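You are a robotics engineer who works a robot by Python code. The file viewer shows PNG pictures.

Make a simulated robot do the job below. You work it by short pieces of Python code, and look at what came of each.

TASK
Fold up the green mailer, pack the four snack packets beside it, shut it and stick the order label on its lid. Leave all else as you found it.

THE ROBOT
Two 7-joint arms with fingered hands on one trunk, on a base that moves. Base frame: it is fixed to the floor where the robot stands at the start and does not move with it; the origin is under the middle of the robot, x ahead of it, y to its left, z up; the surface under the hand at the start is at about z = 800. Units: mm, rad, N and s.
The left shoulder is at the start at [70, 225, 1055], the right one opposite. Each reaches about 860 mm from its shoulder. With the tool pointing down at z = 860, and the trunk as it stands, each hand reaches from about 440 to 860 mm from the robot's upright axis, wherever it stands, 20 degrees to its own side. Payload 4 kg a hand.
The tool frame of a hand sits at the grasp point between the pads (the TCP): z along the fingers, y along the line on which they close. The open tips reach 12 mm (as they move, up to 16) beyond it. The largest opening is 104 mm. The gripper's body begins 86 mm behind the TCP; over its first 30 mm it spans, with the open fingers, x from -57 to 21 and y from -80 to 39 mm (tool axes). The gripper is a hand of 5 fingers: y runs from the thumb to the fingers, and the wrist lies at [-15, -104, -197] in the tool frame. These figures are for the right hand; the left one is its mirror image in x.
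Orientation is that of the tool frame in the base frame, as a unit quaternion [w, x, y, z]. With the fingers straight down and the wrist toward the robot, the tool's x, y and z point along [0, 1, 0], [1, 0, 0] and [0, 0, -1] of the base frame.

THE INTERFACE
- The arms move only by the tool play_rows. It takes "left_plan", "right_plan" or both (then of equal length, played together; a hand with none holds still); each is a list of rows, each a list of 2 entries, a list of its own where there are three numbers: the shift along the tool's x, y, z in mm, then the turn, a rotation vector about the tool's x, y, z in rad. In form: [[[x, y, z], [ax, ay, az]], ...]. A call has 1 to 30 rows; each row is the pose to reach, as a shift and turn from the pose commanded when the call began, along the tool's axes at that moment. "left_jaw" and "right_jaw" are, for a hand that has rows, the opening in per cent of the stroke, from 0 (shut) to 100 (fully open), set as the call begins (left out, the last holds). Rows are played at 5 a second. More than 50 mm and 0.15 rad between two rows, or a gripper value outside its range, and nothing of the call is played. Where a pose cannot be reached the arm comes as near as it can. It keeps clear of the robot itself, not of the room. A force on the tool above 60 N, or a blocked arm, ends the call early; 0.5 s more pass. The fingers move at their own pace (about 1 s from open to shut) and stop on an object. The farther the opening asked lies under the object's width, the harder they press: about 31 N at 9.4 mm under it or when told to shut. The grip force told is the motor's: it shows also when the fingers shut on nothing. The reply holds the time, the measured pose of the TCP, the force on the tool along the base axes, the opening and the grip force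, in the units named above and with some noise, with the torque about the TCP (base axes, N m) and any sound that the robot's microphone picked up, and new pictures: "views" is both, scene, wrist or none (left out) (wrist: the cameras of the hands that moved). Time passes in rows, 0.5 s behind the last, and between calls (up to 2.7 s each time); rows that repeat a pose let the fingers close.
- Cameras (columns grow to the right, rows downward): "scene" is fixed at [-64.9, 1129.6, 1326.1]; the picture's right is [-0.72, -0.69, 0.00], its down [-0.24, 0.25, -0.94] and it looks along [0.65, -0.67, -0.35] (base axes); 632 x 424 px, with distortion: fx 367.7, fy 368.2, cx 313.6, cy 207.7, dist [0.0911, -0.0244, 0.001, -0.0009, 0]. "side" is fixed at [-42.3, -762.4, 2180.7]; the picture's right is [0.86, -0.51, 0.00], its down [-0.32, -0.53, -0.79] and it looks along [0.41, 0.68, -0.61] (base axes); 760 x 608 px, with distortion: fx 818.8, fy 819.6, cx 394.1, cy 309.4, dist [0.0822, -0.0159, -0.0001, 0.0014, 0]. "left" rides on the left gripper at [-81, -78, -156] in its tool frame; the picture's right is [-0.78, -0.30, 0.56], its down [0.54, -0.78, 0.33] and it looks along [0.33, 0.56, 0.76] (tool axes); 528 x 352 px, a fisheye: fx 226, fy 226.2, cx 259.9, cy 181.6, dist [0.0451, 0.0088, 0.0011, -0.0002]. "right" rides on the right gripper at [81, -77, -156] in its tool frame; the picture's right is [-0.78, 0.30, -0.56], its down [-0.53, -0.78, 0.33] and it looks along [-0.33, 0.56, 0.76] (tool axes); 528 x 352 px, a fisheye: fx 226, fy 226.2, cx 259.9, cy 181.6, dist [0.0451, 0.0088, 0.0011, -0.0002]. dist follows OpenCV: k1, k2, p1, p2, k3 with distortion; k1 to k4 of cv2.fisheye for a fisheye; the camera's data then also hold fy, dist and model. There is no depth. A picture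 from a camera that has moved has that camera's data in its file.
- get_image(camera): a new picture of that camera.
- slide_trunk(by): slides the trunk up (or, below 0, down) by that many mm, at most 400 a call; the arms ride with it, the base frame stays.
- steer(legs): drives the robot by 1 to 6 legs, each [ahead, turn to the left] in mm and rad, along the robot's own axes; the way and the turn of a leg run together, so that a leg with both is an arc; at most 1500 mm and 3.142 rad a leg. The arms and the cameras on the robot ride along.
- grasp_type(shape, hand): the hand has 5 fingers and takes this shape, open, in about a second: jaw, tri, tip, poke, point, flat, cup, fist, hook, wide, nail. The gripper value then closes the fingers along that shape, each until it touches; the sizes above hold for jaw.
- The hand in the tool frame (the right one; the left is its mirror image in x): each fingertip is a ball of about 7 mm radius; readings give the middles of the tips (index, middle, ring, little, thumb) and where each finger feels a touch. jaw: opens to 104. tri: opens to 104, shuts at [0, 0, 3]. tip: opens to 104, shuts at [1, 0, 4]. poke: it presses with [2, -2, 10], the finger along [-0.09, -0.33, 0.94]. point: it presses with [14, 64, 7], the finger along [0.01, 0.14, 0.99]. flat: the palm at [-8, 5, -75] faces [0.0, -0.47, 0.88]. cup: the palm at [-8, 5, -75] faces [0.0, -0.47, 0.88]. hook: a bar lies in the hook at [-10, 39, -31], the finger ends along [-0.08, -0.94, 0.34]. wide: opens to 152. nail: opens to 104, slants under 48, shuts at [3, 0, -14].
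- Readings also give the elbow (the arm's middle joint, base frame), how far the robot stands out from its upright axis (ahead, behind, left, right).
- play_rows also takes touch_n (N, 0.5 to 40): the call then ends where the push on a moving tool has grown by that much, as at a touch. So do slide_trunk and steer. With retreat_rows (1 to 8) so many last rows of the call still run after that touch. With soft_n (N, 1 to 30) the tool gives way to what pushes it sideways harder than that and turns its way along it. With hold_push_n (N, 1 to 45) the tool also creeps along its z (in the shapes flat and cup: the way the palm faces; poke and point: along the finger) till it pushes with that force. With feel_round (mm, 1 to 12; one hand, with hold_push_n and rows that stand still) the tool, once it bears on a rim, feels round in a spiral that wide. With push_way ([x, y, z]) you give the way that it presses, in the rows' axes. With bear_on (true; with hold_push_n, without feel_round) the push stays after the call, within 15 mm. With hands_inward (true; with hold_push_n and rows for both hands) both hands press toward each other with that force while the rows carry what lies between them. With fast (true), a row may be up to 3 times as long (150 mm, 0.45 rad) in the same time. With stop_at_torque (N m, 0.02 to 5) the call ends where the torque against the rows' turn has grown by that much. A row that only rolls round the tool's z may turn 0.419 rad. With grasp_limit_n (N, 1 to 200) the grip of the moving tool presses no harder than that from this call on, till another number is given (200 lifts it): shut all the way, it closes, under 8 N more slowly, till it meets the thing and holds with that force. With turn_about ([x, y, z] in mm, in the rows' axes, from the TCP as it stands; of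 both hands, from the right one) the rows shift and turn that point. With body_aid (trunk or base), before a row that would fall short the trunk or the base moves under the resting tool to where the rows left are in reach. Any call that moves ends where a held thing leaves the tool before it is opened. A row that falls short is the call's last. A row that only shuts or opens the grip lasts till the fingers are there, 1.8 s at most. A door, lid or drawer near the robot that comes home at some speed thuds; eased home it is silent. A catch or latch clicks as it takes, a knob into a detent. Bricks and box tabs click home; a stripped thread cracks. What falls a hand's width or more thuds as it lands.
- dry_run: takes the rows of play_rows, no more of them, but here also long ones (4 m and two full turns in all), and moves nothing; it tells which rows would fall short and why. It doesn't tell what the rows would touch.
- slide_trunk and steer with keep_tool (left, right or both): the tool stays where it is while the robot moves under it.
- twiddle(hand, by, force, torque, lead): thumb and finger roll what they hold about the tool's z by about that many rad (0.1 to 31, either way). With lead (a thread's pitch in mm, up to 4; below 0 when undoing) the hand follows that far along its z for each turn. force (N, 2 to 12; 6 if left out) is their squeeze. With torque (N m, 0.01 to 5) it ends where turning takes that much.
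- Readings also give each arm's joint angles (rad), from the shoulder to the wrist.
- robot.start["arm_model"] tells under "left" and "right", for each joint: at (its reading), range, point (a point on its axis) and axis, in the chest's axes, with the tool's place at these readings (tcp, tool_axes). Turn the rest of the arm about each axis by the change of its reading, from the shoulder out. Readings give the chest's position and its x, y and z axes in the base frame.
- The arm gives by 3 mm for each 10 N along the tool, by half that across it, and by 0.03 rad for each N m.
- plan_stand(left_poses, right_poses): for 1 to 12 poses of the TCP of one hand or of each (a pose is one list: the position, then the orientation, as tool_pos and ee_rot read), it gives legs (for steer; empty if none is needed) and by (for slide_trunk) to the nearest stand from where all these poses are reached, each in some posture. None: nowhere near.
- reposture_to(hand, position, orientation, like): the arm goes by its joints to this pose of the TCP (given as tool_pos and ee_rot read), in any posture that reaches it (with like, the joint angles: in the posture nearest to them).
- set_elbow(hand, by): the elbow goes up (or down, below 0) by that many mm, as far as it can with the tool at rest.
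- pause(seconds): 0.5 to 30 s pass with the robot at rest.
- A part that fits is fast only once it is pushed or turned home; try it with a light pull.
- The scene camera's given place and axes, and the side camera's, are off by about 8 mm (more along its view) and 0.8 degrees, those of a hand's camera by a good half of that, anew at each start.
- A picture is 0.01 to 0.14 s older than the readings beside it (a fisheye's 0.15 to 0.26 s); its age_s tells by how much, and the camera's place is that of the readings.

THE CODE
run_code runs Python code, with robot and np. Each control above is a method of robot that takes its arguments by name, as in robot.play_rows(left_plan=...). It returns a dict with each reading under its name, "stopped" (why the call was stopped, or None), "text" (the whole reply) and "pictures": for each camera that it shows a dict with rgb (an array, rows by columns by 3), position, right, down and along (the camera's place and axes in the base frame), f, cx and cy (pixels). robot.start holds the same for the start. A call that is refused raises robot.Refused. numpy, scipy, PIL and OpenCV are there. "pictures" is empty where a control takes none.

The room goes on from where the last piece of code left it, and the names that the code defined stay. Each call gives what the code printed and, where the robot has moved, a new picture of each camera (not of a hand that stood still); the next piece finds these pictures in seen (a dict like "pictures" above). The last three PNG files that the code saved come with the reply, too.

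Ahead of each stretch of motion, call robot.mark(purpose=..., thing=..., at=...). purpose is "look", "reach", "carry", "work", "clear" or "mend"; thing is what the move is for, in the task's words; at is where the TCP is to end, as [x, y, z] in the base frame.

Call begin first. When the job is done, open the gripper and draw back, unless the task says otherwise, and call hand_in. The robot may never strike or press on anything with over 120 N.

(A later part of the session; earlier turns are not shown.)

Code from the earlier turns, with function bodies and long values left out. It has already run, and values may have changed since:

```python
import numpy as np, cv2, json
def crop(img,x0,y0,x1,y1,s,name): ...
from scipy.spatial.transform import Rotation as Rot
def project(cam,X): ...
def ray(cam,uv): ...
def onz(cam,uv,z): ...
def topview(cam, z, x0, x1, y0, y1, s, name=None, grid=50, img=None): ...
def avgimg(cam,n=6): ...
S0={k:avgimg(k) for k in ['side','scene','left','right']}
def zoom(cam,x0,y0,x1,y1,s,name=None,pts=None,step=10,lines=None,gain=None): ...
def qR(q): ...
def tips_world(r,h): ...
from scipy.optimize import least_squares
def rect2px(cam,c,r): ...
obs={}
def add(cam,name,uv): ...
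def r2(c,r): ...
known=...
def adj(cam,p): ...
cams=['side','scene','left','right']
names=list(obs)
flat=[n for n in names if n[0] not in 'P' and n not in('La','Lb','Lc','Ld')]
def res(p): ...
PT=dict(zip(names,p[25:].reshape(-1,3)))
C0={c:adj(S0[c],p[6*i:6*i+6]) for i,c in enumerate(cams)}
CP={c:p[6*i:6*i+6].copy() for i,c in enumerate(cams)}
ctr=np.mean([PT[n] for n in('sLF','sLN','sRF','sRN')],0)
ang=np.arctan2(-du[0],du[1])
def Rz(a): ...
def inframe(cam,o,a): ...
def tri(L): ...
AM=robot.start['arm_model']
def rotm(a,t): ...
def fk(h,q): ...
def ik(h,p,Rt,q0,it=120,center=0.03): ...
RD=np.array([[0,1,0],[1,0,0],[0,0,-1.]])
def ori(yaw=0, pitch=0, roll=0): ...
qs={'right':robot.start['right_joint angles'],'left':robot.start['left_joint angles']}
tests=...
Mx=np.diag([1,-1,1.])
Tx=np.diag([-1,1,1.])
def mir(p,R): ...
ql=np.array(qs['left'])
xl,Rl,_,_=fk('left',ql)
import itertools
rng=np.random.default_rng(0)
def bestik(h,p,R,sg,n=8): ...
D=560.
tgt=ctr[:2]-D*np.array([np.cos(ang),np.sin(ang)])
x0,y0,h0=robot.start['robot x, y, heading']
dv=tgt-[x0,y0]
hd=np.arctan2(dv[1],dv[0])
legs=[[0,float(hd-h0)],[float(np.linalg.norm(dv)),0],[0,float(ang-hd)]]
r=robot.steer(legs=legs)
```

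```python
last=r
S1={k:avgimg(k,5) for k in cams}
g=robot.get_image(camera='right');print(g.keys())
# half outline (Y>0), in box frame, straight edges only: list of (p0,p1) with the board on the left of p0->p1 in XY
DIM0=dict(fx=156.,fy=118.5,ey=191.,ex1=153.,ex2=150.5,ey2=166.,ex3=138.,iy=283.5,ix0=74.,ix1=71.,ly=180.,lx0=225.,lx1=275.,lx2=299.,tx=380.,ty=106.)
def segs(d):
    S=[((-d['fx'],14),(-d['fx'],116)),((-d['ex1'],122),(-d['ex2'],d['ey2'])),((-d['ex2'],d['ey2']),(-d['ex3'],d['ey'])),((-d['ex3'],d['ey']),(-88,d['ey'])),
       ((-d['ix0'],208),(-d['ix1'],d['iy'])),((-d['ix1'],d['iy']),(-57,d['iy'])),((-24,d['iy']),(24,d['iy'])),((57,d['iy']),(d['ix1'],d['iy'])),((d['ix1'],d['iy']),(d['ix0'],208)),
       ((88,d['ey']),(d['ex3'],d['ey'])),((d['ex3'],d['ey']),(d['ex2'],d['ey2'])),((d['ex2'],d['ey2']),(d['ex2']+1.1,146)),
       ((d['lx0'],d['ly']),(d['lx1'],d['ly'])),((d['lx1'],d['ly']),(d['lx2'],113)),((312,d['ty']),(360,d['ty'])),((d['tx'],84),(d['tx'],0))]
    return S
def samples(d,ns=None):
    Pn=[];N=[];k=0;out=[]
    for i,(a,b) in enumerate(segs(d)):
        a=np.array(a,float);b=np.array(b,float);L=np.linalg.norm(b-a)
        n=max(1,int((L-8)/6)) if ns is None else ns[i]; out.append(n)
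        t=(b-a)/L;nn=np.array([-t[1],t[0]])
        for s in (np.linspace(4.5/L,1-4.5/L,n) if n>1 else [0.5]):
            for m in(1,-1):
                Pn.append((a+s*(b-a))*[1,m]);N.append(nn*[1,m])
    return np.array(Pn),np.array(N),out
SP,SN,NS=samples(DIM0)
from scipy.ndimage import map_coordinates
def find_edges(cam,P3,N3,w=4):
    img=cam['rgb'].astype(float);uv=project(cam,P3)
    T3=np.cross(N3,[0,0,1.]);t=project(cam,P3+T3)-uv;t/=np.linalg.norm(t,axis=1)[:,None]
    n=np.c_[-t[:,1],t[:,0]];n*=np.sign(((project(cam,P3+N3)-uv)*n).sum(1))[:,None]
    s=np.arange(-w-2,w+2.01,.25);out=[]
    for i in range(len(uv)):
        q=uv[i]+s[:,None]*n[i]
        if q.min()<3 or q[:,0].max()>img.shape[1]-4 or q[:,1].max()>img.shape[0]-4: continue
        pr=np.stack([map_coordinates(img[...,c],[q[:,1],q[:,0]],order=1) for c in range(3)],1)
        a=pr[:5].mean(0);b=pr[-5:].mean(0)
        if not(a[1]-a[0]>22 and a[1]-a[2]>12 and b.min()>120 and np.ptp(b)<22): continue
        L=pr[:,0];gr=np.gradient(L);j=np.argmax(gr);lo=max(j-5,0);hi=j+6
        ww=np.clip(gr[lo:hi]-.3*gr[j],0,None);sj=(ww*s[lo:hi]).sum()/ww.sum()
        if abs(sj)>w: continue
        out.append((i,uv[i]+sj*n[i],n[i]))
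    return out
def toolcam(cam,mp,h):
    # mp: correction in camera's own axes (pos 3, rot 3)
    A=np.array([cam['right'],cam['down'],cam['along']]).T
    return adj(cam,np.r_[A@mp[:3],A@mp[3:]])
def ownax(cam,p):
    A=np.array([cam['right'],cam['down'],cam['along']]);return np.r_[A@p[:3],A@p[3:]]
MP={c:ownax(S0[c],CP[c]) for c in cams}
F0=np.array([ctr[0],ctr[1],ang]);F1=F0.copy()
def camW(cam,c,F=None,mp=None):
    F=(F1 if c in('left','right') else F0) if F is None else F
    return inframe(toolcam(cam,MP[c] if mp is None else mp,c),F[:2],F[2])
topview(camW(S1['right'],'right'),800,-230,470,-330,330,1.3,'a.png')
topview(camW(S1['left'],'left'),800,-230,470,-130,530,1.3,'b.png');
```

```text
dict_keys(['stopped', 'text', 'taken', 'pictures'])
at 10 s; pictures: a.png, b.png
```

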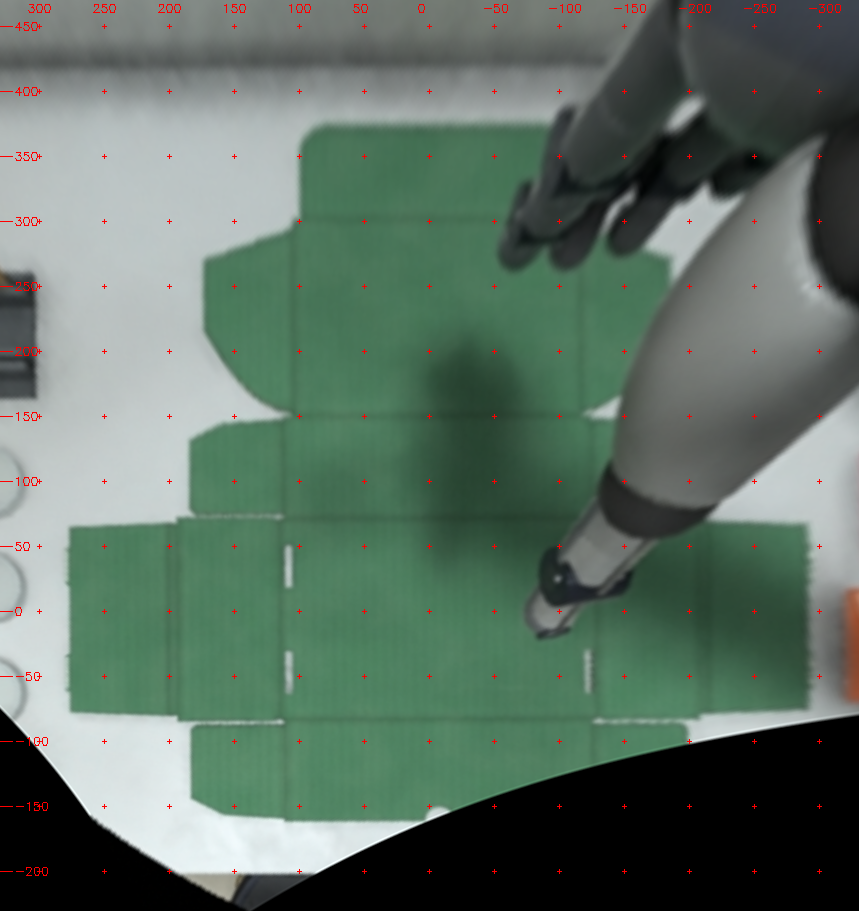

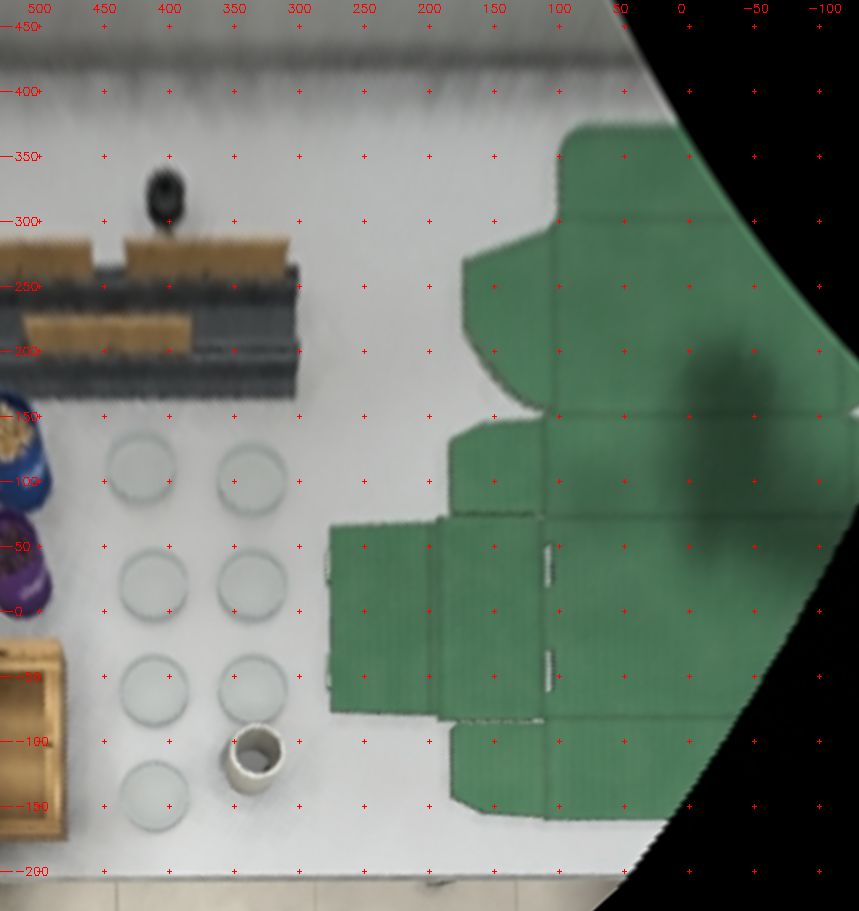

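```python
F1=F0+np.r_[(Rz(ang)@[-5.5,-7.3,0])[:2],0]
VIEWS=[(c,S0[c],0) for c in cams]+[('left',S1['left'],1),('right',S1['right'],1),('side',S1['side'],0)]
DIM=dict(DIM0);ZT=800.
KN=[(c,S0[c],0,x,uv) for c,x,uv in known]
def calib(VIEWS,w=3,verbose=True,ptobs=True):
    global F0,F1,MP,DIM,ZT
    SP,SN,_=samples(DIM,NS);E=[]
    for c,im,k in VIEWS:
        e=find_edges(camW(im,c,[F0,F1][k]),np.c_[SP,np.full(len(SP),ZT)],np.c_[SN,np.zeros(len(SP))],w)
        E.append((np.array([a[0] for a in e]),np.array([a[1] for a in e]),np.array([a[2] for a in e])))
    dk=list(DIM);nv=len(VIEWS)
    pn=[n for n in names if n not in flat]
    def un(p): return p[:3],p[3:6],{c:p[6+6*i:12+6*i] for i,c in enumerate(cams)},p[30],dict(zip(dk,p[31:31+len(dk)])),p[31+len(dk):31+len(dk)+6*nv].reshape(nv,6),p[31+len(dk)+6*nv:].reshape(-1,3)
    def f(p,show=False):
        f0,f1,mp,zt,dim,vp,X=un(p);sp,_,_=samples(dim,NS);P3=np.c_[sp,np.full(len(sp),zt)];r=[]
        for (c,im,k),(ii,uv,n),v in zip(VIEWS,E,vp):
            if len(ii)==0: continue
            e=((project(camW(im,c,[f0,f1][k],mp[c]+v),P3[ii])-uv)*n).sum(1)
            if show: print(c,k,len(ii),'rms %.2f mean %.2f'%(e.std(),e.mean()),v.round(3))
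            r.append(e/0.6)
            r.append(v/(np.array([.5,.5,.5,.002,.002,.002])*(1 if c in('left','right') else .01)))
        for c in cams:
            s=.6 if c in('left','right') else 1
            r.append(mp[c]/np.array([6,6,10,.011,.011,.011])/s)
        r.append((np.array([dim[k]-DIM0[k] for k in dk]))/3);r.append([(zt-800)/3])
        for c,im,k,x,uv in KN: r.append((project(toolcam(im,mp[c],c),x)-uv)/1.5)
        for n,x in zip(pn,X):
            for c,uv in obs[n]: r.append((project(toolcam(S0[c],mp[c],c),x)-uv)/0.7)
        return np.concatenate(r)
    p0=np.r_[F0,F1,np.concatenate([MP[c] for c in cams]),ZT,[DIM[k] for k in dk],np.zeros(6*nv),np.array([PT[n] for n in pn]).ravel()]
    s=least_squares(f,p0,loss='soft_l1',x_scale='jac',max_nfev=15)
    F0,F1,MP,ZT,DIM,vp,X=un(s.x)
    for n,x in zip(pn,X): PT[n]=x
    if verbose:
        f(s.x,True);print(F0,F1,ZT);print({c:MP[c].round(4) for c in cams});print({k:round(v,1) for k,v in DIM.items()})
calib(VIEWS,3,False);calib(VIEWS,2)
```

```text
side 0 208 rms 0.12 mean -0.03 [ 0. -0.  0.  0.  0. -0.]
scene 0 207 rms 0.10 mean -0.03 [ 0.  0. -0. -0.  0.  0.]
left 0 173 rms 0.12 mean 0.02 [ 0.072 -0.053 -0.173 -0.     0.001 -0.001]
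right 0 71 rms 0.11 mean 0.03 [ 0.186 -0.027 -0.124 -0.     0.     0.   ]
left 1 97 rms 0.10 mean -0.02 [0.039 0.058 0.001 0.    0.001 0.001]
right 1 141 rms 0.14 mean 0.03 [-0.047 -0.005  0.122  0.001  0.    -0.   ]
side 0 182 rms 0.12 mean -0.02 [-0. -0.  0.  0. -0. -0.]
[495.975 533.33    0.233] [492.953 525.04    0.237] 799.6637725873834
{'side': array([ 0.866, -3.62 ,  2.617,  0.004, -0.003, -0.   ]), 'scene': array([-4.063, -2.795,  3.62 , -0.014,  0.015,  0.006]), 'left': array([ 0.066,  0.897, -1.1  , -0.009,  0.009,  0.002]), 'right': array([ 1.077,  4.417, -1.314,  0.002, -0.009, -0.001])}
{'fx': np.float64(155.9), 'fy': np.float64(118.5), 'ey': np.float64(191.6), 'ex1': np.float64(153.6), 'ex2': np.float64(150.7), 'ey2': np.float64(165.5), 'ex3': np.float64(137.4), 'iy': np.float64(283.9), 'ix0': np.float64(74.6), 'ix1': np.float64(71.7), 'ly': np.float64(180.1), 'lx0': np.float64(225.0), 'lx1': np.float64(275.3), 'lx2': np.float64(299.3), 'tx': np.float64(378.9), 'ty': np.float64(106.4)}
at 10 s; pictures: none, as the robot has not moved
```

```python
from scipy.spatial.transform import Slerp, RotationSpline
from scipy.interpolate import PchipInterpolator
def W2B(p): return Rz(F1[2])@np.array(p,float)+[F1[0],F1[1],0]
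def B2W(p): return (np.array(p,float)-[F1[0],F1[1],0])@Rz(F1[2])
def poseW(h,r=None):
    r=r or last
    return B2W(r[h+'_tool_pos']),Rz(-F1[2])@qR(r[h+'_ee_rot'])
def tipsW(h,r=None):
    r=r or last;p,R=poseW(h,r);return p+np.array(r[h+'_fingertips'])@R.T
def quatB(R):
    q=Rot.from_matrix(Rz(F1[2])@R).as_quat();return [float(q[3]),float(q[0]),float(q[1]),float(q[2])]
def ypr(R):
    e=Rot.from_matrix(RD.T@R).as_euler('ZXY',degrees=True);return np.array([-e[0],-e[1],e[2]])
def status(r=None,hands=('left','right'),tips=False):
    r=r or last
    print('t',r['clock'],'stopped:',r['stopped'],{k:r[k] for k in r if k not in robot.start and k not in('pictures',)})
    for h in hands:
        p,R=poseW(h,r)
        print(' ',h,r[h+'_shape'],'p',p.round(1),'ypr',ypr(R).round(1),'F',(np.array(r[h+'_contact_force'])@Rz(F1[2])).round(1),'w',r[h+'_width'],'g',r[h+'_gripper_force'],'q',np.round(r[h+'_joint angles'],2))
        if tips: print('    tips',tipsW(h,r).round(1).tolist())
def chest(r=None):
    r=r or last;return np.array(r['chest position']),np.array(r['chest axes']).T
def ikW(h,p,R,q0=None,**k):
    c,A=chest();q0=last[h+'_joint angles'] if q0 is None else q0
    q,e,m,pts=ik(h,A.T@(W2B(p)-c),A.T@Rz(F1[2])@R,q0,**k)
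    return q,e,m,B2W(pts@A.T+c)
def dense(way,n=400):
    # smooth curve through poses; returns positions, rotations, cumulative 'effort' length
    P=np.array([w[0] for w in way],float);Rs=Rot.from_matrix([w[1] for w in way])
    d=np.maximum(np.linalg.norm(np.diff(P,axis=0),axis=1),333*(Rs[:-1].inv()*Rs[1:]).magnitude())+1e-6
    s=np.r_[0,np.cumsum(d)];t=np.linspace(0,s[-1],n)
    rv=(Rs[0].inv()*Rs).as_rotvec()
    Pd=PchipInterpolator(s,P)(t);Rd=Rs[0]*Rot.from_rotvec(PchipInterpolator(s,rv)(t))
    dd=np.maximum(np.linalg.norm(np.diff(Pd,axis=0),axis=1),333*(Rd[:-1].inv()*Rd[1:]).magnitude())+1e-9
    return Pd,Rd,np.r_[0,np.cumsum(dd)]
def ease(n):
    v=np.ones(n)
    if n>=4: v[0]=.5;v[-1]=.4
    if n>=7: v[1]=.85;v[-2]=.75
    return np.cumsum(v)/v.sum()
def sample(h,way,n,start=None):
    Pd,Rd,L=dense([start or poseW(h)]+list(way));out=[]
    for f in ease(n):
        x=np.interp(f*L[-1],L,np.arange(len(L)));i=min(int(x),len(L)-2);a=x-i
        out.append((Pd[i]*(1-a)+Pd[i+1]*a,(Rd[i]*Rot.from_rotvec(a*(Rd[i].inv()*Rd[i+1]).as_rotvec())).as_matrix()))
    return out
def torows(h,poses,base=None):
    p0,R0=base or poseW(h)
    return [[[float(v) for v in R0.T@(np.array(p)-p0)],[float(v) for v in Rot.from_matrix(R0.T@R).as_rotvec()]] for p,R in poses]
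def plan(left=None,right=None,step=42,hold=0):
    W={h:w for h,w in(('left',left),('right',right)) if w}
    Lm=max(dense([poseW(h)]+list(w))[2][-1] for h,w in W.items())
    n=1
    while Lm*np.diff(np.r_[0,ease(n)]).max()>step: n+=1
    out={}
    for h,w in W.items():
        s=sample(h,w,n);out[h]=s+[s[-1]]*hold
    return out
def play(ps,dry=False,show=True,**k):
    global last
    a={h+'_plan':torows(h,s) for h,s in ps.items()}
    if dry:
        d=robot.dry_run(**a);print(len(list(ps.values())[0]),'rows:',d['text']);return d
    last=robot.play_rows(**a,**k)
    if show: status(hands=list(ps) if show is True else ('left','right'))
    return last
def go(left=None,right=None,step=42,hold=0,**k): return play(plan(left,right,step,hold),**k)
status(tips=True)
print(B2W(last['chest position']))
for h,p,R,q0 in[('right',[-138,-60,880],ori(0,7),[1.3,.44,-1.6,2.2,.54,-1.7,1.7]),('right',[-138,-60,790],ori(0,7),[1.3,.44,-1.6,2.2,.54,-1.7,1.7]),('right',[-138,-80,790],ori(15,7),[1.3,.44,-1.6,2.2,.54,-1.7,1.7]),('left',[0,40,810],ori(-90),None),('left',[10,40,810],ori(-70),None)]:
    q,e,m,pts=ikW(h,p,R,q0);print(h,q.round(2),round(e,1),round(m,2),pts[3].round(),pts[5].round())
go(left=[([-60,200,980],ori(-50)),([0,40,850],ori(-90))],dry=True);
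```

```text
t 10.2 stopped: None {}
  left jaw p [-186.4  483.9 1058.5] ypr [ 1.1 -0.1 -0.1] F [-0.2  0.5  0.2] w 103.7 g 0.0 q [ 0.11  1.42  0.74  1.94  1.52 -1.8   0.27]
    tips [[-128.8, 479.3, 1055.6], [-127.9, 496.0, 1053.9], [-126.4, 513.1, 1058.1], [-130.5, 528.6, 1077.4], [-245.7, 482.5, 1056.6]]
  right jaw p [  29.5   30.7 1021.9] ypr [ 1. -0.  0.] F [0.3 0.5 0.3] w 103.7 g 0.1 q [ 1.75  0.21 -1.3   1.46 -2.04  1.67 -1.98]
    tips [[87.3, 37.7, 1018.7], [88.6, 20.7, 1017.9], [89.3, 3.7, 1021.8], [87.6, -11.6, 1041.3], [-29.6, 29.4, 1020.4]]
[-563.685    0.328 1055.9  ]
right [ 1.86  0.54 -1.81  2.4   0.94 -1.58  1.93] 0.0 0.11 [-204. -371. 1135.] [-266.  -75. 1063.]
right [ 1.44  0.56 -1.78  2.36  0.56 -1.68  1.86] 0.0 0.15 [-199. -375. 1015.] [-266.  -75.  973.]
right [ 1.24  0.78 -1.59  2.42  0.47 -1.45  1.43] 0.0 0.09 [-251. -438.  976.] [-257. -128.  973.]
left [-1.15  2.57  0.93  1.42  2.63 -0.72 -1.17] 177.5 0.0 [-236.  398. 1161.] [  12.  234. 1071.]
left [-1.15  2.57  0.93  1.54  2.32 -0.51 -0.61] 145.9 0.0 [-236.  398. 1161.] [ -10.  212. 1057.]
15 rows: every row is in reach
left fingertips at the last pose, as now bent (base frame): [[493.0, 506.0, 847.0], [509.0, 509.0, 846.0], [526.0, 512.0, 850.0], [540.0, 519.0, 869.0], [471.0, 622.0, 848.0]]
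at 10 s; pictures: scene, side
```

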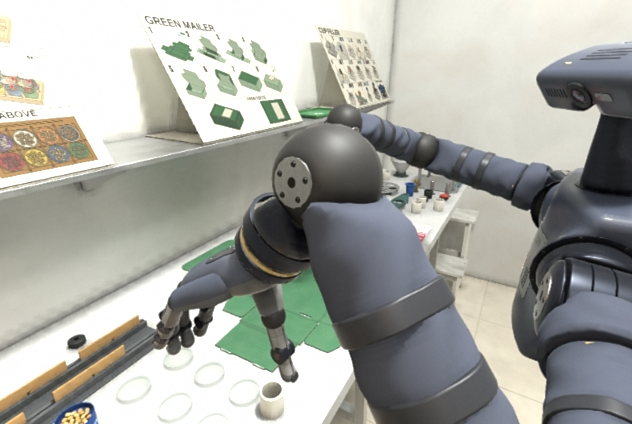

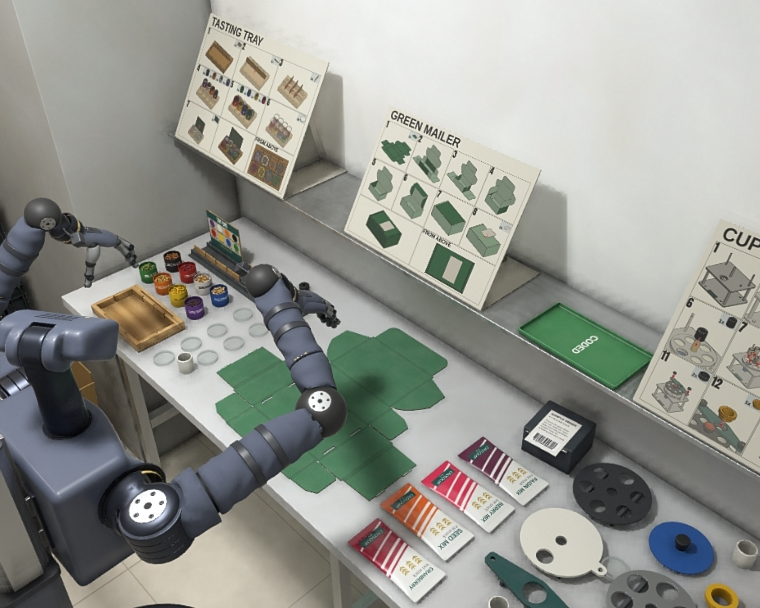

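```python
def mark(purpose,thing,p): robot.mark(purpose=purpose,thing=thing,at=[float(v) for v in W2B(p)])
pp=[-138,-60,870];R=ori(0,5)
q,e,m,pts=ikW('right',pp,R,[1.4,.5,-1.65,2.3,.6,-1.7,1.8],center=0);print(q,e,m,pts[3])
mark('reach','front wall of the green mailer',pp)
last=robot.grasp_type(shape='nail',hand='right');print(last['right_fingertips'])
try:
    last=robot.reposture_to(hand='right',position=[float(v) for v in W2B(pp)],orientation=quatB(R),like=[float(v) for v in q])
    status(tips=True)
except robot.Refused as ex: print('refused',ex)
```

```text
[ 1.518  0.57  -1.516  2.386  0.838 -1.783  1.735] 2.615951258978026e-13 0.12754070929417782 [-198.156 -379.117 1042.09 ]
[[0.2, 58.0, 1.5], [-9.4, -3.5, -42.1], [-25.4, -7.6, -50.3], [-37.2, -8.7, -54.2], [-0.2, -59.1, 1.5]]
t 16.2 stopped: None {}
  left jaw p [-186.9  484.1 1058.9] ypr [ 1.1 -0.1  0.1] F [-0.3 -0.4 -0.4] w 103.7 g 0.0 q [ 0.14  1.42  0.72  1.94  1.52 -1.81  0.27]
    tips [[-129.3, 479.5, 1056.0], [-128.4, 496.2, 1054.3], [-126.9, 513.3, 1058.6], [-131.0, 528.7, 1077.9], [-246.1, 482.7, 1057.0]]
  right nail p [-137.4  -59.5  870.5] ypr [-0.   5.1  0.1] F [-0.3  0.4  0. ] w 97.7 g 0.0 q [ 1.48  0.56 -1.47  2.39  0.82 -1.82  1.71]
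    tips [[-79.5, -59.3, 874.1], [-145.6, -69.1, 917.0], [-151.0, -84.0, 924.8], [-152.1, -95.4, 930.2], [-196.7, -60.5, 863.5]]
at 16 s; pictures: scene, right, side
```

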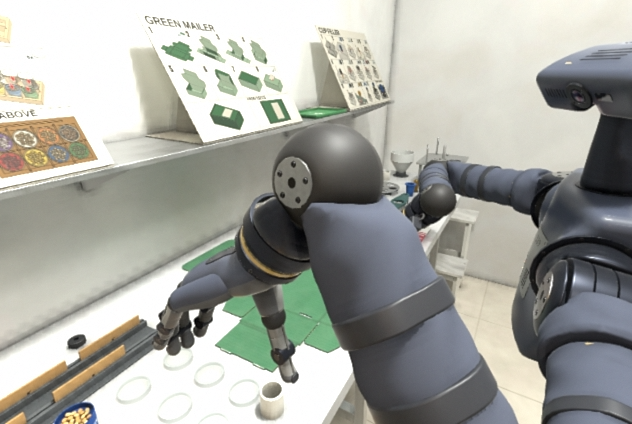

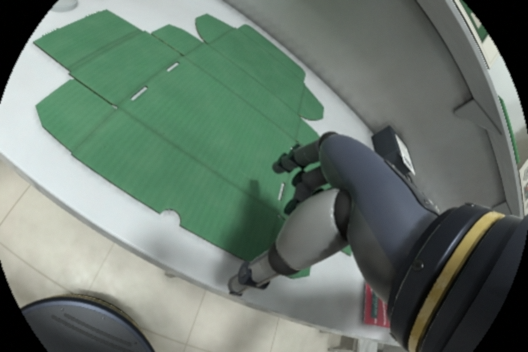

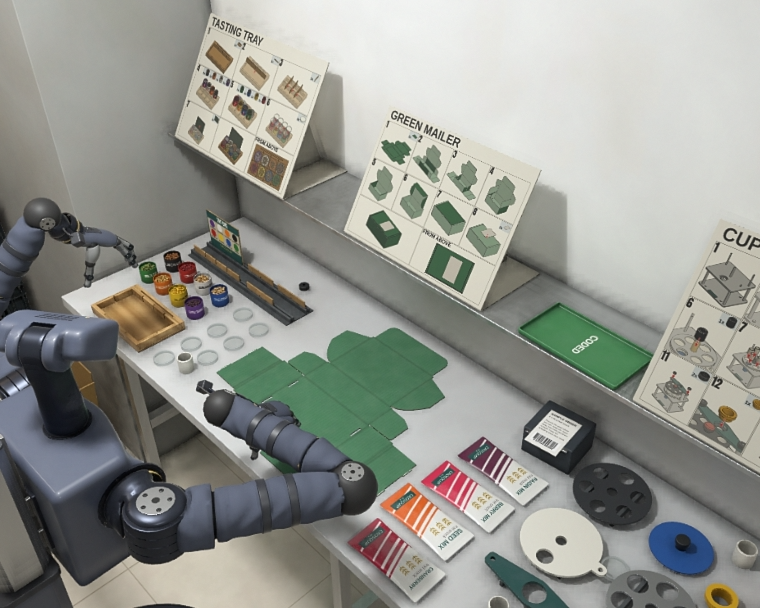

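```python
S2={'right':avgimg('right',4)}
mark('reach','base of the green mailer',[5,50,830])
last=robot.grasp_type(shape='poke',hand='left');print(last['left_fingertips'],last['left_width'])
ps=plan(left=[([-70,230,980],ori(-45)),([5,50,835],ori(-85))],right=[([-142,-60,825],ori(0,5))])
play(ps,dry=True)
play(ps,right_jaw=38);status(tips=True);print(last['right_fingertips'])
```

```text
[[-1.3, 5.6, 5.5], [8.6, -4.2, -42.3], [25.5, -7.0, -51.9], [39.4, -8.9, -56.3], [-11.4, 1.5, -38.7]] 0.2
15 rows: every row is in reach
left fingertips at the last pose, as now bent (base frame): [[486.0, 572.0, 833.0], [494.0, 581.0, 881.0], [508.0, 589.0, 891.0], [520.0, 594.0, 897.0], [479.0, 573.0, 876.0]]
right fingertips at the last pose, as now bent (base frame): [[425.0, 446.0, 828.0], [363.0, 422.0, 871.0], [362.0, 405.0, 879.0], [363.0, 394.0, 885.0], [311.0, 419.0, 818.0]]
t 25.3 stopped: None {"left joints allow a turn about the tool's z of": [1.396, -1.92], "right joints allow a turn about the tool's z of": [1.047, -4.712]}
  left poke p [  7.1  49.2 836.8] ypr [-85.   -0.   -0.1] F [-0.  -0.1 -0.4] w 0.2 g 0.1 q [ 1.07  0.34 -0.8   1.4   1.39 -1.51 -0.69]
  right nail p [-143.7  -59.   823.8] ypr [0.1 5.1 0. ] F [ 0.   0.2 -1.1] w 40.3 g 0.0 q [ 1.38  0.56 -1.57  2.39  0.66 -1.78  1.74]
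t 25.3 stopped: None {"left joints allow a turn about the tool's z of": [1.396, -1.92], "right joints allow a turn about the tool's z of": [1.047, -4.712]}
  left poke p [  7.1  49.2 836.8] ypr [-85.   -0.   -0.1] F [-0.  -0.1 -0.4] w 0.2 g 0.1 q [ 1.07  0.34 -0.8   1.4   1.39 -1.51 -0.69]
    tips [[5.4, 50.8, 833.4], [16.0, 53.9, 883.8], [31.7, 58.2, 892.0], [42.9, 60.0, 898.6], [0.3, 51.9, 877.7]]
  right nail p [-143.7  -59.   823.8] ypr [0.1 5.1 0. ] F [ 0.   0.2 -1.1] w 40.3 g 0.0 q [ 1.38  0.56 -1.57  2.39  0.66 -1.78  1.74]
    tips [[-118.1, -58.3, 840.8], [-151.9, -68.7, 870.3], [-155.1, -84.3, 879.0], [-156.8, -96.3, 884.9], [-172.5, -58.4, 835.8]]
[[0.7, 27.0, -14.7], [-9.6, -4.1, -47.1], [-25.2, -6.6, -56.0], [-37.2, -7.8, -62.1], [0.7, -27.7, -14.5]]
at 25 s; pictures: scene, right, left, side
```

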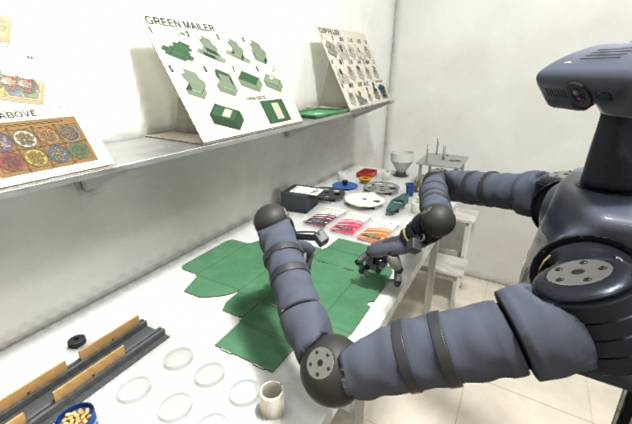

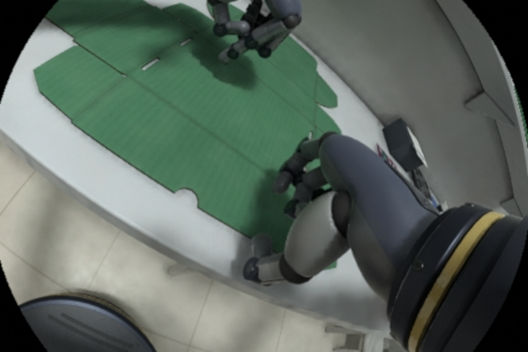

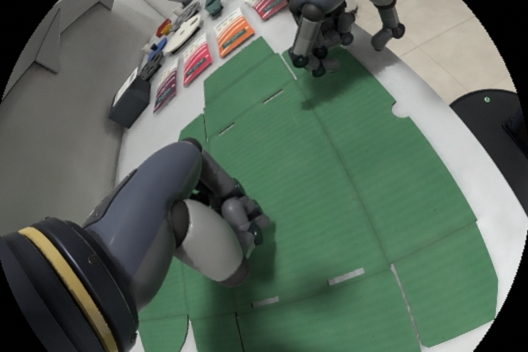

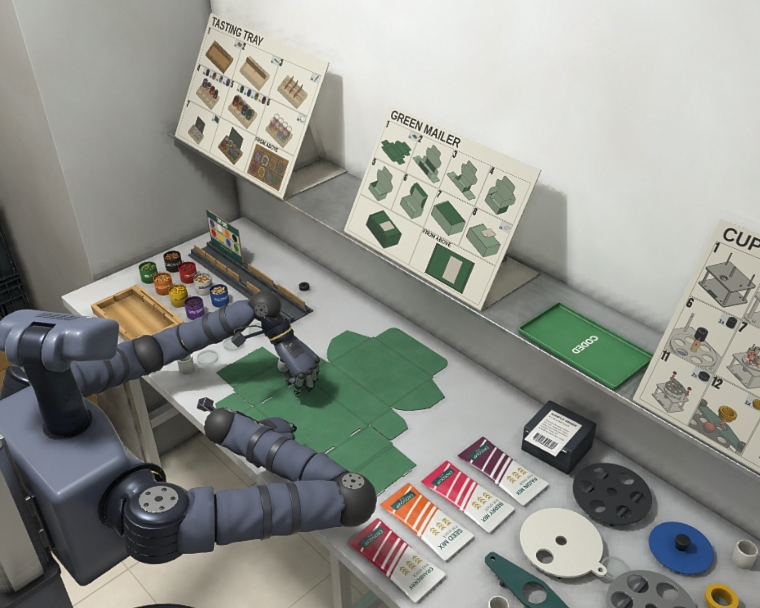

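```python
S3={k:avgimg(k,6) for k in cams};r3=last
def cW(S,c): return camW(S[c],c)
T=np.vstack([tipsW('right'),tipsW('left')])
zoom(S3['left'],280,0,420,90,7,'a.png',project(cW(S3,'left'),T),gain=.7)
zoom(S3['right'],220,125,360,300,5,'b.png',project(cW(S3,'right'),T),gain=.7)
zoom(S3['scene'],345,225,425,295,10,'c.png',project(cW(S3,'scene'),T),gain=.8)
VIEWS+=[('right',S2['right'],1),('right',S3['right'],1),('left',S3['left'],1)]
calib(VIEWS,3,False);calib(VIEWS,2)
```

```text
side 0 209 rms 0.12 mean -0.03 [ 0. -0.  0.  0.  0. -0.]
scene 0 207 rms 0.11 mean -0.03 [ 0.  0. -0. -0.  0.  0.]
left 0 173 rms 0.12 mean 0.01 [ 0.075 -0.083 -0.15   0.     0.    -0.   ]
right 0 71 rms 0.12 mean 0.05 [ 0.281 -0.015 -0.22   0.     0.     0.001]
left 1 97 rms 0.11 mean -0.04 [ 0.026 -0.109  0.124  0.     0.    -0.   ]
right 1 143 rms 0.16 mean 0.03 [ 0.05  -0.364  0.374  0.002 -0.    -0.001]
side 0 182 rms 0.13 mean -0.03 [-0. -0.  0.  0. -0.  0.]
right 1 164 rms 0.17 mean -0.02 [-0.004  0.138  0.086 -0.002  0.001 -0.001]
right 1 79 rms 0.16 mean -0.00 [-0.01   0.738 -0.194 -0.001  0.    -0.001]
left 1 79 rms 0.18 mean 0.03 [ 0.178  0.22  -0.108 -0.001  0.001  0.   ]
[494.728 531.891   0.235] [493.493 525.355   0.241] 801.4576401945163
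{'side': array([ 1.391, -3.541,  4.602,  0.004, -0.004, -0.002]), 'scene': array([-0.338, -3.949,  5.402, -0.014,  0.013,  0.006]), 'left': array([ 0.932,  0.428, -2.574, -0.011,  0.008, -0.001]), 'right': array([ 1.093,  5.026, -2.329,  0.004, -0.009, -0.003])}
{'fx': np.float64(155.6), 'fy': np.float64(118.5), 'ey': np.float64(191.2), 'ex1': np.float64(153.2), 'ex2': np.float64(150.4), 'ey2': np.float64(164.9), 'ex3': np.float64(136.7), 'iy': np.float64(283.2), 'ix0': np.float64(74.4), 'ix1': np.float64(71.6), 'ly': np.float64(179.5), 'lx0': np.float64(225.0), 'lx1': np.float64(274.9), 'lx2': np.float64(298.7), 'tx': np.float64(378.3), 'ty': np.float64(105.7)}
at 25 s; pictures: a.png, b.png, c.png
```

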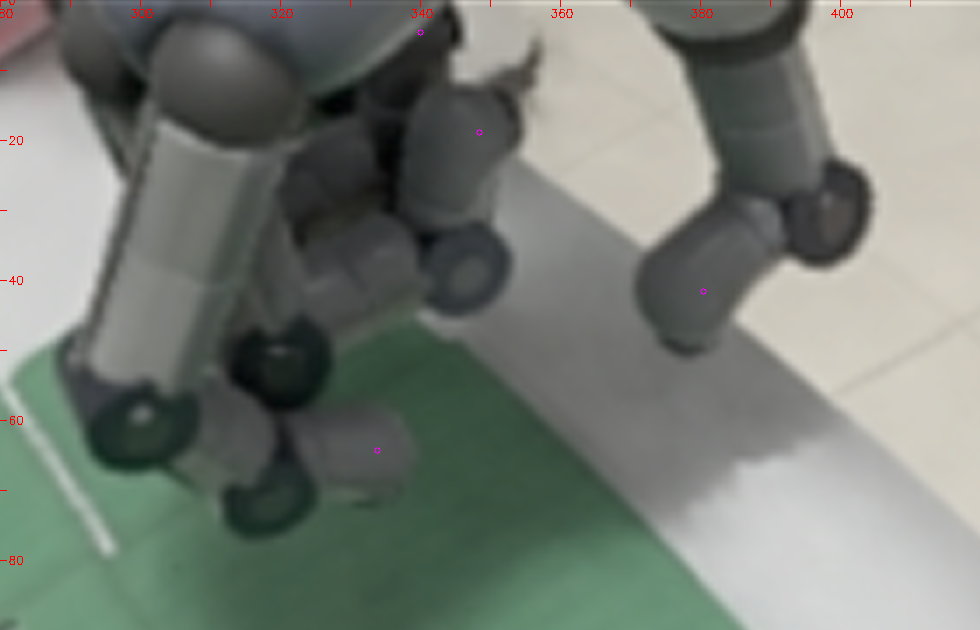

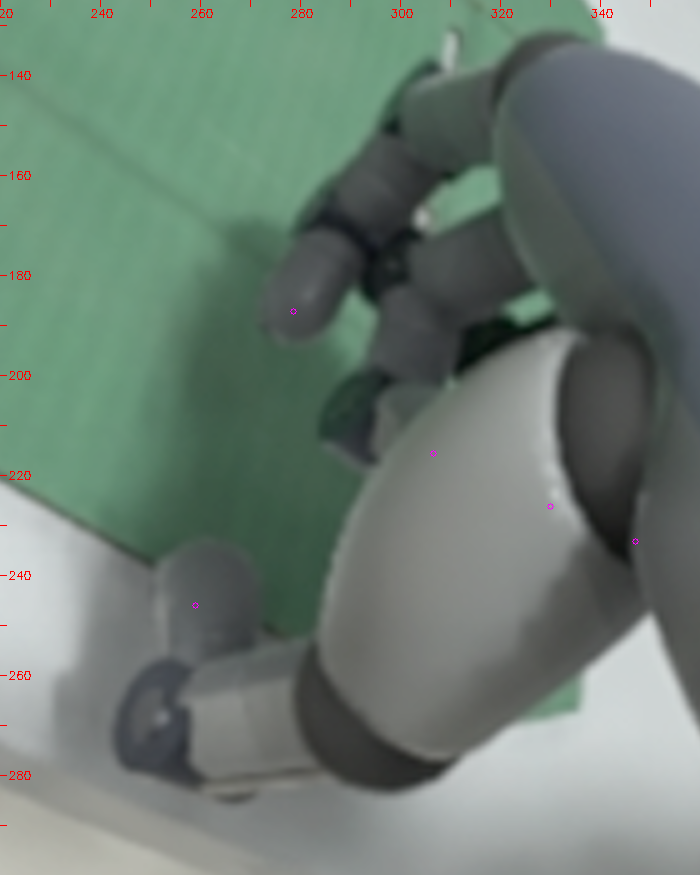

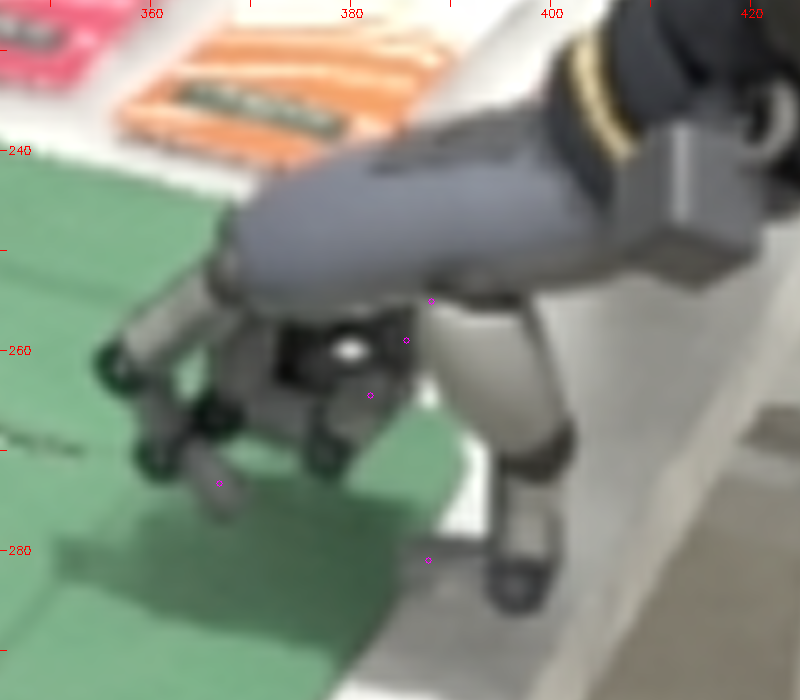

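```python
pR,RR=poseW('right')
def tool(X,h='right',r=None):
    p,R=poseW(h,r);return (X-p)@R
L_,R_,Sc=cW(S3,'left'),cW(S3,'right'),cW(S3,'scene')
for n,o in dict(thumbIP=[(L_,(398.3,30.5)),(R_,(251,268.5)),(Sc,(396.5,283.5))],thumbtip=[(L_,(378.5,41)),(R_,(260.5,243.5))],thumbMP=[(L_,(385,4)),(Sc,(398,270.5))],idxDIP=[(L_,(318.3,71)),(Sc,(361,270))],idxPIP=[(L_,(300.3,61)),(Sc,(357,261.5))],idxtip=[(L_,(333,64.5)),(R_,(279.5,185)),(Sc,(367.3,274.3))],idxMCP=[(L_,(312,11)),(Sc,(368,252))],midDIP=[(L_,(345,38)),(Sc,(377.5,270.5)),(R_,(290,211))],midPIP=[(L_,(319.5,52)),(Sc,(366.5,266.3))]).items():
    X,e=tri(o);print(n,tool(X).round(1),e)
# nail points, taken on the plane x_tool=0.7
def onplane(cam,uv,p0,n):
    d=ray(cam,uv);t=((p0-cam['position'])@n)/(d@n);return cam['position']+t[:,None]*d
for n,uv in dict(thumbnail=[(375,49),(378,50.3),(381.5,49)],idxnail=[(329,71.8),(333,72),(337,70.5)]).items():
    for xo in (0.7,5): print(n,xo,tool(onplane(L_,uv,pR+xo*RR[:,0],RR[:,0])).round(1).tolist())
print(last['text'])
```

```text
thumbIP [  4.8 -48.6 -21.5] [array([-0.1,  0.3]), array([-0.6,  0.5]), array([-0. , -0.3])]
thumbtip [  1.  -26.7 -16.9] [array([0.1, 0.1]), array([ 0.2, -0. ])]
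thumbMP [ -6.  -44.1 -49.2] [array([-0.3, -0.5]), array([-0.1,  0.2])]
idxDIP [  5.   43.6 -21.3] [array([-0.2, -0.9]), array([-0.2,  0.3])]
idxPIP [  8.5  55.6 -43.5] [array([-0.2, -0.6]), array([-0.1,  0.2])]
idxtip [  1.6  27.1 -15.8] [array([-0. ,  0.2]), array([-1.2,  0.9]), array([-0.1, -0.5])]
idxMCP [ 11.   30.3 -81.5] [array([-0.1, -0.1]), array([-0. ,  0.1])]
midDIP [ -7.8   4.1 -29.8] [array([0.3, 1.1]), array([ 0.5, -0.1]), array([ 0.8, -1. ])]
midPIP [ -4.9  33.7 -31.9] [array([0.1, 0.1]), array([ 0., -0.])]
thumbnail 0.7 [[0.7, -21.4, -9.3], [0.7, -24.6, -6.0], [0.7, -29.0, -5.6]]
thumbnail 5 [[5.0, -19.0, -13.0], [5.0, -22.2, -9.8], [5.0, -26.4, -9.4]]
idxnail 0.7 [[0.7, 33.1, -9.3], [0.7, 29.2, -6.6], [0.7, 24.7, -5.9]]
idxnail 5 [[5.0, 34.1, -13.0], [5.0, 30.3, -10.4], [5.0, 25.9, -9.7]]
clock: 25.3
left_tool_pos: [488.3, 574.5, 836.8]
left_ee_rot: [0.0, 0.987, 0.162, -0.001]
left_contact_force: [0.0, -0.1, -0.4]
left_moment: [0.02, 0.0, -0.01]
left_width: 0.2
left_gripper_force: 0.1
left_shape: poke
left_fingertips: [[-1.5, -1.8, 3.4], [9.2, -3.9, -47.0], [25.2, -6.9, -55.2], [36.5, -7.7, -61.9], [-6.6, -3.3, -40.9]]
left_joint angles: [1.073, 0.344, -0.799, 1.396, 1.389, -1.51, -0.689]
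left_elbow: [207.1, 795.2, 916.3]
right_tool_pos: [367.2, 433.9, 823.8]
right_ee_rot: [0.027, 0.617, 0.786, 0.035]
right_contact_force: [0.0, 0.2, -1.1]
right_moment: [-0.02, -0.02, 0.01]
right_width: 40.3
right_gripper_force: 0.0
right_shape: nail
right_fingertips: [[0.7, 27.0, -14.7], [-9.6, -4.1, -47.1], [-25.2, -6.6, -56.0], [-37.2, -7.8, -62.1], [0.7, -27.7, -14.5]]
right_joint angles: [1.382, 0.565, -1.574, 2.389, 0.663, -1.782, 1.742]
right_elbow: [384.3, 112.2, 1000.2]
left joints allow a turn about the tool's z of: [1.396, -1.92]
right joints allow a turn about the tool's z of: [1.047, -4.712]
trunk travel left (down, up): [-550.0, 390.0]
robot x, y, heading: [-52.8, 392.5, 0.262]
stands out: [635.0, 270.0, 403.0, 446.0]
chest position: [-54.6, 392.2, 1056.8]
chest axes: [[0.967, 0.2549, -0.0003], [-0.2549, 0.967, 0.0], [0.0003, 0.0001, 1.0]]
at 25 s; pictures: none, as the robot has not moved
```

```python
def status(r=None,hands=('left','right'),tips=False):
    r=r or last
    ex={k:r[k] for k in r if k not in robot.start and 'allow a turn' not in k}
    print('t',r['clock'],'stopped:',r['stopped'],ex if ex else '')
    for h in hands:
        p,R=poseW(h,r)
        print(' ',h,r[h+'_shape'],'p',p.round(1),'ypr',ypr(R).round(1),'F',(np.array(r[h+'_contact_force'])@Rz(F1[2])).round(1),'w',r[h+'_width'],'g',r[h+'_gripper_force'],'q',np.round(r[h+'_joint angles'],2))
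        if tips: print('    tips',tipsW(h,r)[[0,4]].round(1).tolist())
mark('reach','base of the green mailer',[5,50,811])
go(left=[([5,50,815],ori(-85))],right=[([-139.5,-60,801],ori(0,6))],step=15)
mark('work','base of the green mailer',[5,50,811])
pl=poseW('left')
play({'left':[pl]*5},hold_push_n=10,push_way=[0,0,1],bear_on=True);print(last['text'][:900])
```

```text
t 26.4 stopped: None 
  left poke p [  3.9  52.1 815.7] ypr [-85.1   0.1  -0.1] F [-0.3  0.1 -0.8] w 0.2 g 0.1 q [ 1.03  0.36 -0.81  1.41  1.37 -1.48 -0.71]
  right nail p [-138.9  -59.8  801.9] ypr [-0.1  5.8 -0.1] F [0.8 0.1 0.5] w 40.3 g 0.1 q [ 1.35  0.58 -1.64  2.37  0.58 -1.74  1.75]
t 27.5 stopped: None {'left_mean force': [0.21, -0.52, 6.83], 'left_still pressing with': 10, 'left_touch': [[-4.7, 0.6, 10.5], None, None, None, None], 'right_mean force': [-0.14, -0.04, -0.13]}
  left poke p [  3.3  50.5 813.2] ypr [-84.9   0.5   0.2] F [ 1.  -1.1  9.3] w 0.2 g 0.0 q [ 1.02  0.35 -0.81  1.4   1.37 -1.47 -0.72]
clock: 27.5
left_tool_pos: [484.6, 575.2, 813.2]
left_ee_rot: [0.004, 0.986, 0.164, 0.002]
left_contact_force: [1.2, -0.8, 9.3]
left_mean force: [0.21, -0.52, 6.83]
left_still pressing with: 10
left_moment: [-0.03, 0.05, 0.03]
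left_width: 0.2
left_gripper_force: 0.0
left_shape: poke
left_fingertips: [[-3.1, -2.7, 1.8], [9.2, -3.9, -47.0], [25.2, -6.9, -55.2], [36.5, -7.7, -61.9], [-5.7, -4.1, -40.7]]
left_touch: [[-4.7, 0.6, 10.5], -, -, -, -]
left_joint angles: [1.025, 0.354, -0.806, 1.403, 1.37, -1.468, -0.717]
left_elbow: [198.3, 793.2, 904.1]
right_tool_pos: [371.6, 432.2, 801.1]
right_ee_rot: [0.032, 0.617, 0.786, 0.039]
right_contact_force: [0.3, 0.2, -0.1]
right_mean force: [-0.14, -0.04, -0.13]
right_moment: [0.03, 0.01, 0.0]
right_width: 40.3
right_gripper_force: 0.0
right_shape: nail
right_fingertips: [[0.7, 27.0, -14.7], [-9.6, -4.1, -47.1], [-25.2, -6.6, -56.0], [-37.2, -7.8,
at 28 s; pictures: scene, right, left, side
```

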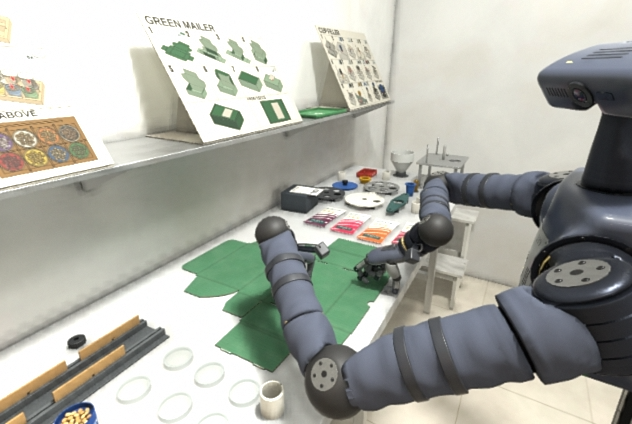

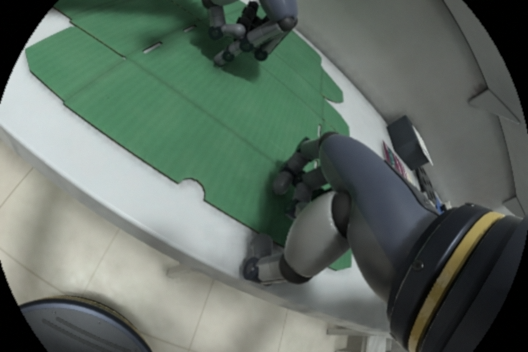

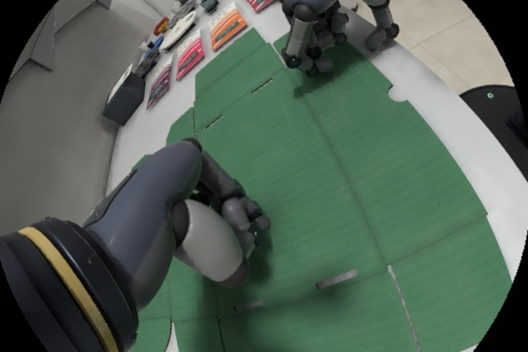

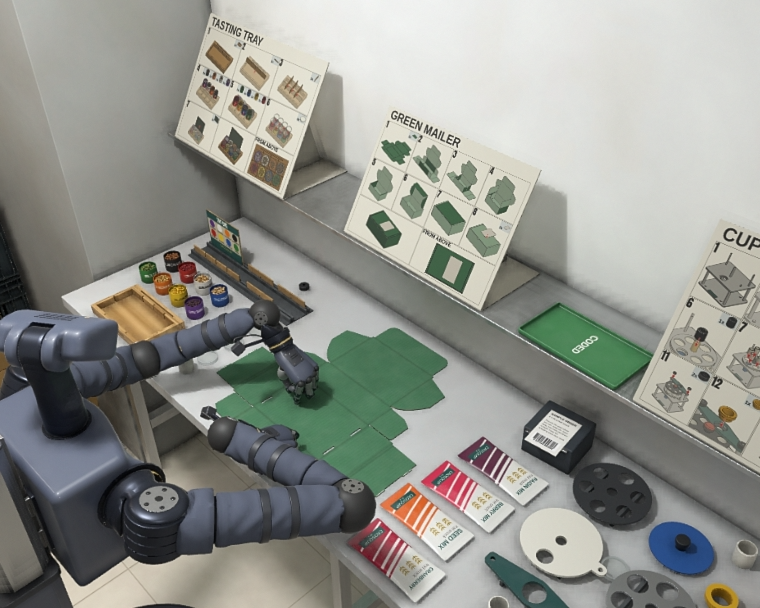

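```python
mark('reach','front wall of the green mailer',[-128,-60,797])
pr=poseW('right')
play({'right':[pr]*5},hold_push_n=2.5,push_way=[float(v) for v in pr[1].T@[0,0,-1]]);status(tips=True);print(last['right_fingertips'])
```

```text
t 29.0 stopped: None {'left_mean force': [0.36, 1.18, 9.93], 'left_still pressing with': 10, 'left_touch': [[-5.1, 2.2, 10.1], None, None, None, None], 'right_mean force': [0.06, -0.08, -0.14]}
  right nail p [-139.8  -62.1  796.2] ypr [-0.1  5.8 -0.1] F [ 0.9  0.2 -0.4] w 40.3 g 0.1 q [ 1.34  0.58 -1.65  2.36  0.56 -1.73  1.75]
t 29.0 stopped: None {'left_mean force': [0.36, 1.18, 9.93], 'left_still pressing with': 10, 'left_touch': [[-5.1, 2.2, 10.1], None, None, None, None], 'right_mean force': [0.06, -0.08, -0.14]}
  left poke p [  4.8  51.5 812.5] ypr [-84.9   0.2   0.1] F [-0.2  2.1  9.9] w 0.2 g 0.0 q [ 1.02  0.35 -0.81  1.4   1.37 -1.47 -0.72]
    tips [[1.5, 53.9, 810.7], [-1.3, 55.2, 853.2]]
  right nail p [-139.8  -62.1  796.2] ypr [-0.1  5.8 -0.1] F [ 0.9  0.2 -0.4] w 40.3 g 0.1 q [ 1.34  0.58 -1.65  2.36  0.56 -1.73  1.75]
    tips [[-114.4, -61.4, 813.5], [-168.8, -61.3, 807.8]]
[[0.7, 27.0, -14.7], [-9.6, -4.1, -47.1], [-25.2, -6.6, -56.0], [-37.2, -7.8, -62.1], [0.7, -27.7, -14.5]]
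at 29 s; pictures: scene, right, side
```

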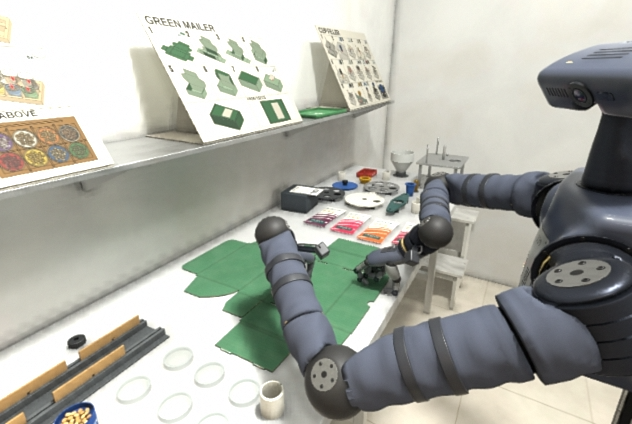

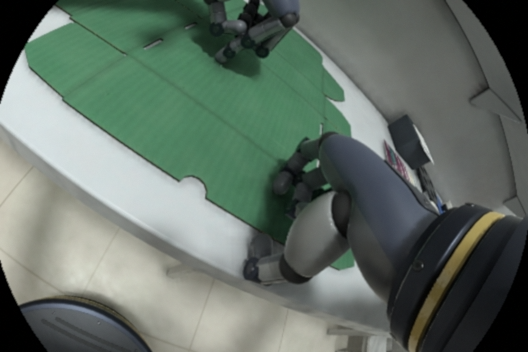

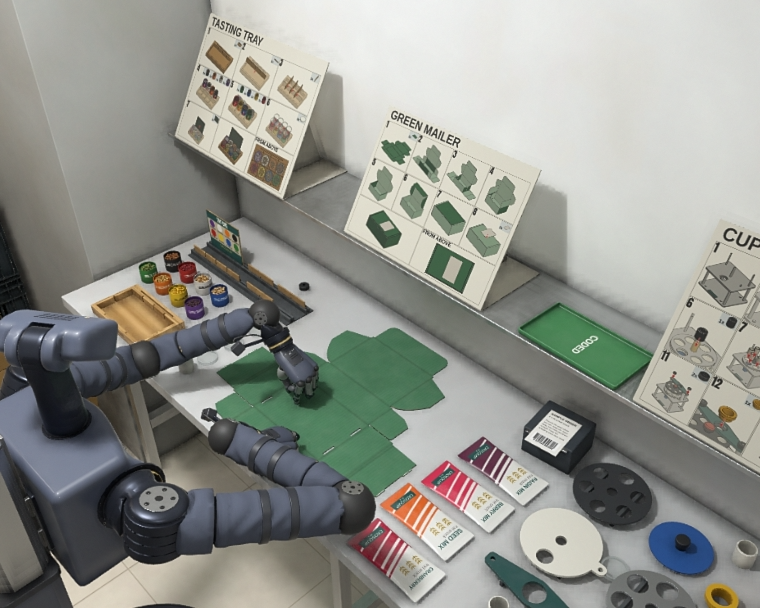

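```python
pr=poseW('right')
play({'right':[pr]*6},hold_push_n=3,push_way=[float(v) for v in pr[1].T@[0,0,-1]],show=False);status(tips=True);print(last['right_fingertips'])
```

```text
t 30.5 stopped: None {'left_mean force': [-1.31, 3.0, 10.9], 'left_still pressing with': 10, 'left_touch': [[-4.1, 3.4, 10.9], None, None, None, None], 'right_mean force': [0.29, -0.49, 2.59], 'right_touch': [None, None, None, None, [-2.2, -30.2, -7.6]]}
  left poke p [  4.4  52.1 814. ] ypr [-84.9   0.2  -0. ] F [-1.3  3.9 10. ] w 0.2 g 0.0 q [ 1.03  0.36 -0.8   1.4   1.37 -1.47 -0.72]
    tips [[2.3, 51.7, 810.7], [-2.3, 54.4, 855.2]]
  right nail p [-138.2  -60.9  796. ] ypr [-0.1  5.6 -0.1] F [ 0.4 -0.9  3.8] w 40.9 g 0.1 q [ 1.34  0.58 -1.65  2.36  0.56 -1.73  1.75]
    tips [[-112.8, -60.2, 813.3], [-168.3, -59.5, 809.9]]
[[0.7, 27.0, -14.7], [-9.6, -4.1, -47.1], [-25.2, -6.6, -56.0], [-37.2, -7.8, -62.1], [1.3, -28.6, -16.8]]
at 31 s; pictures: scene, side
```

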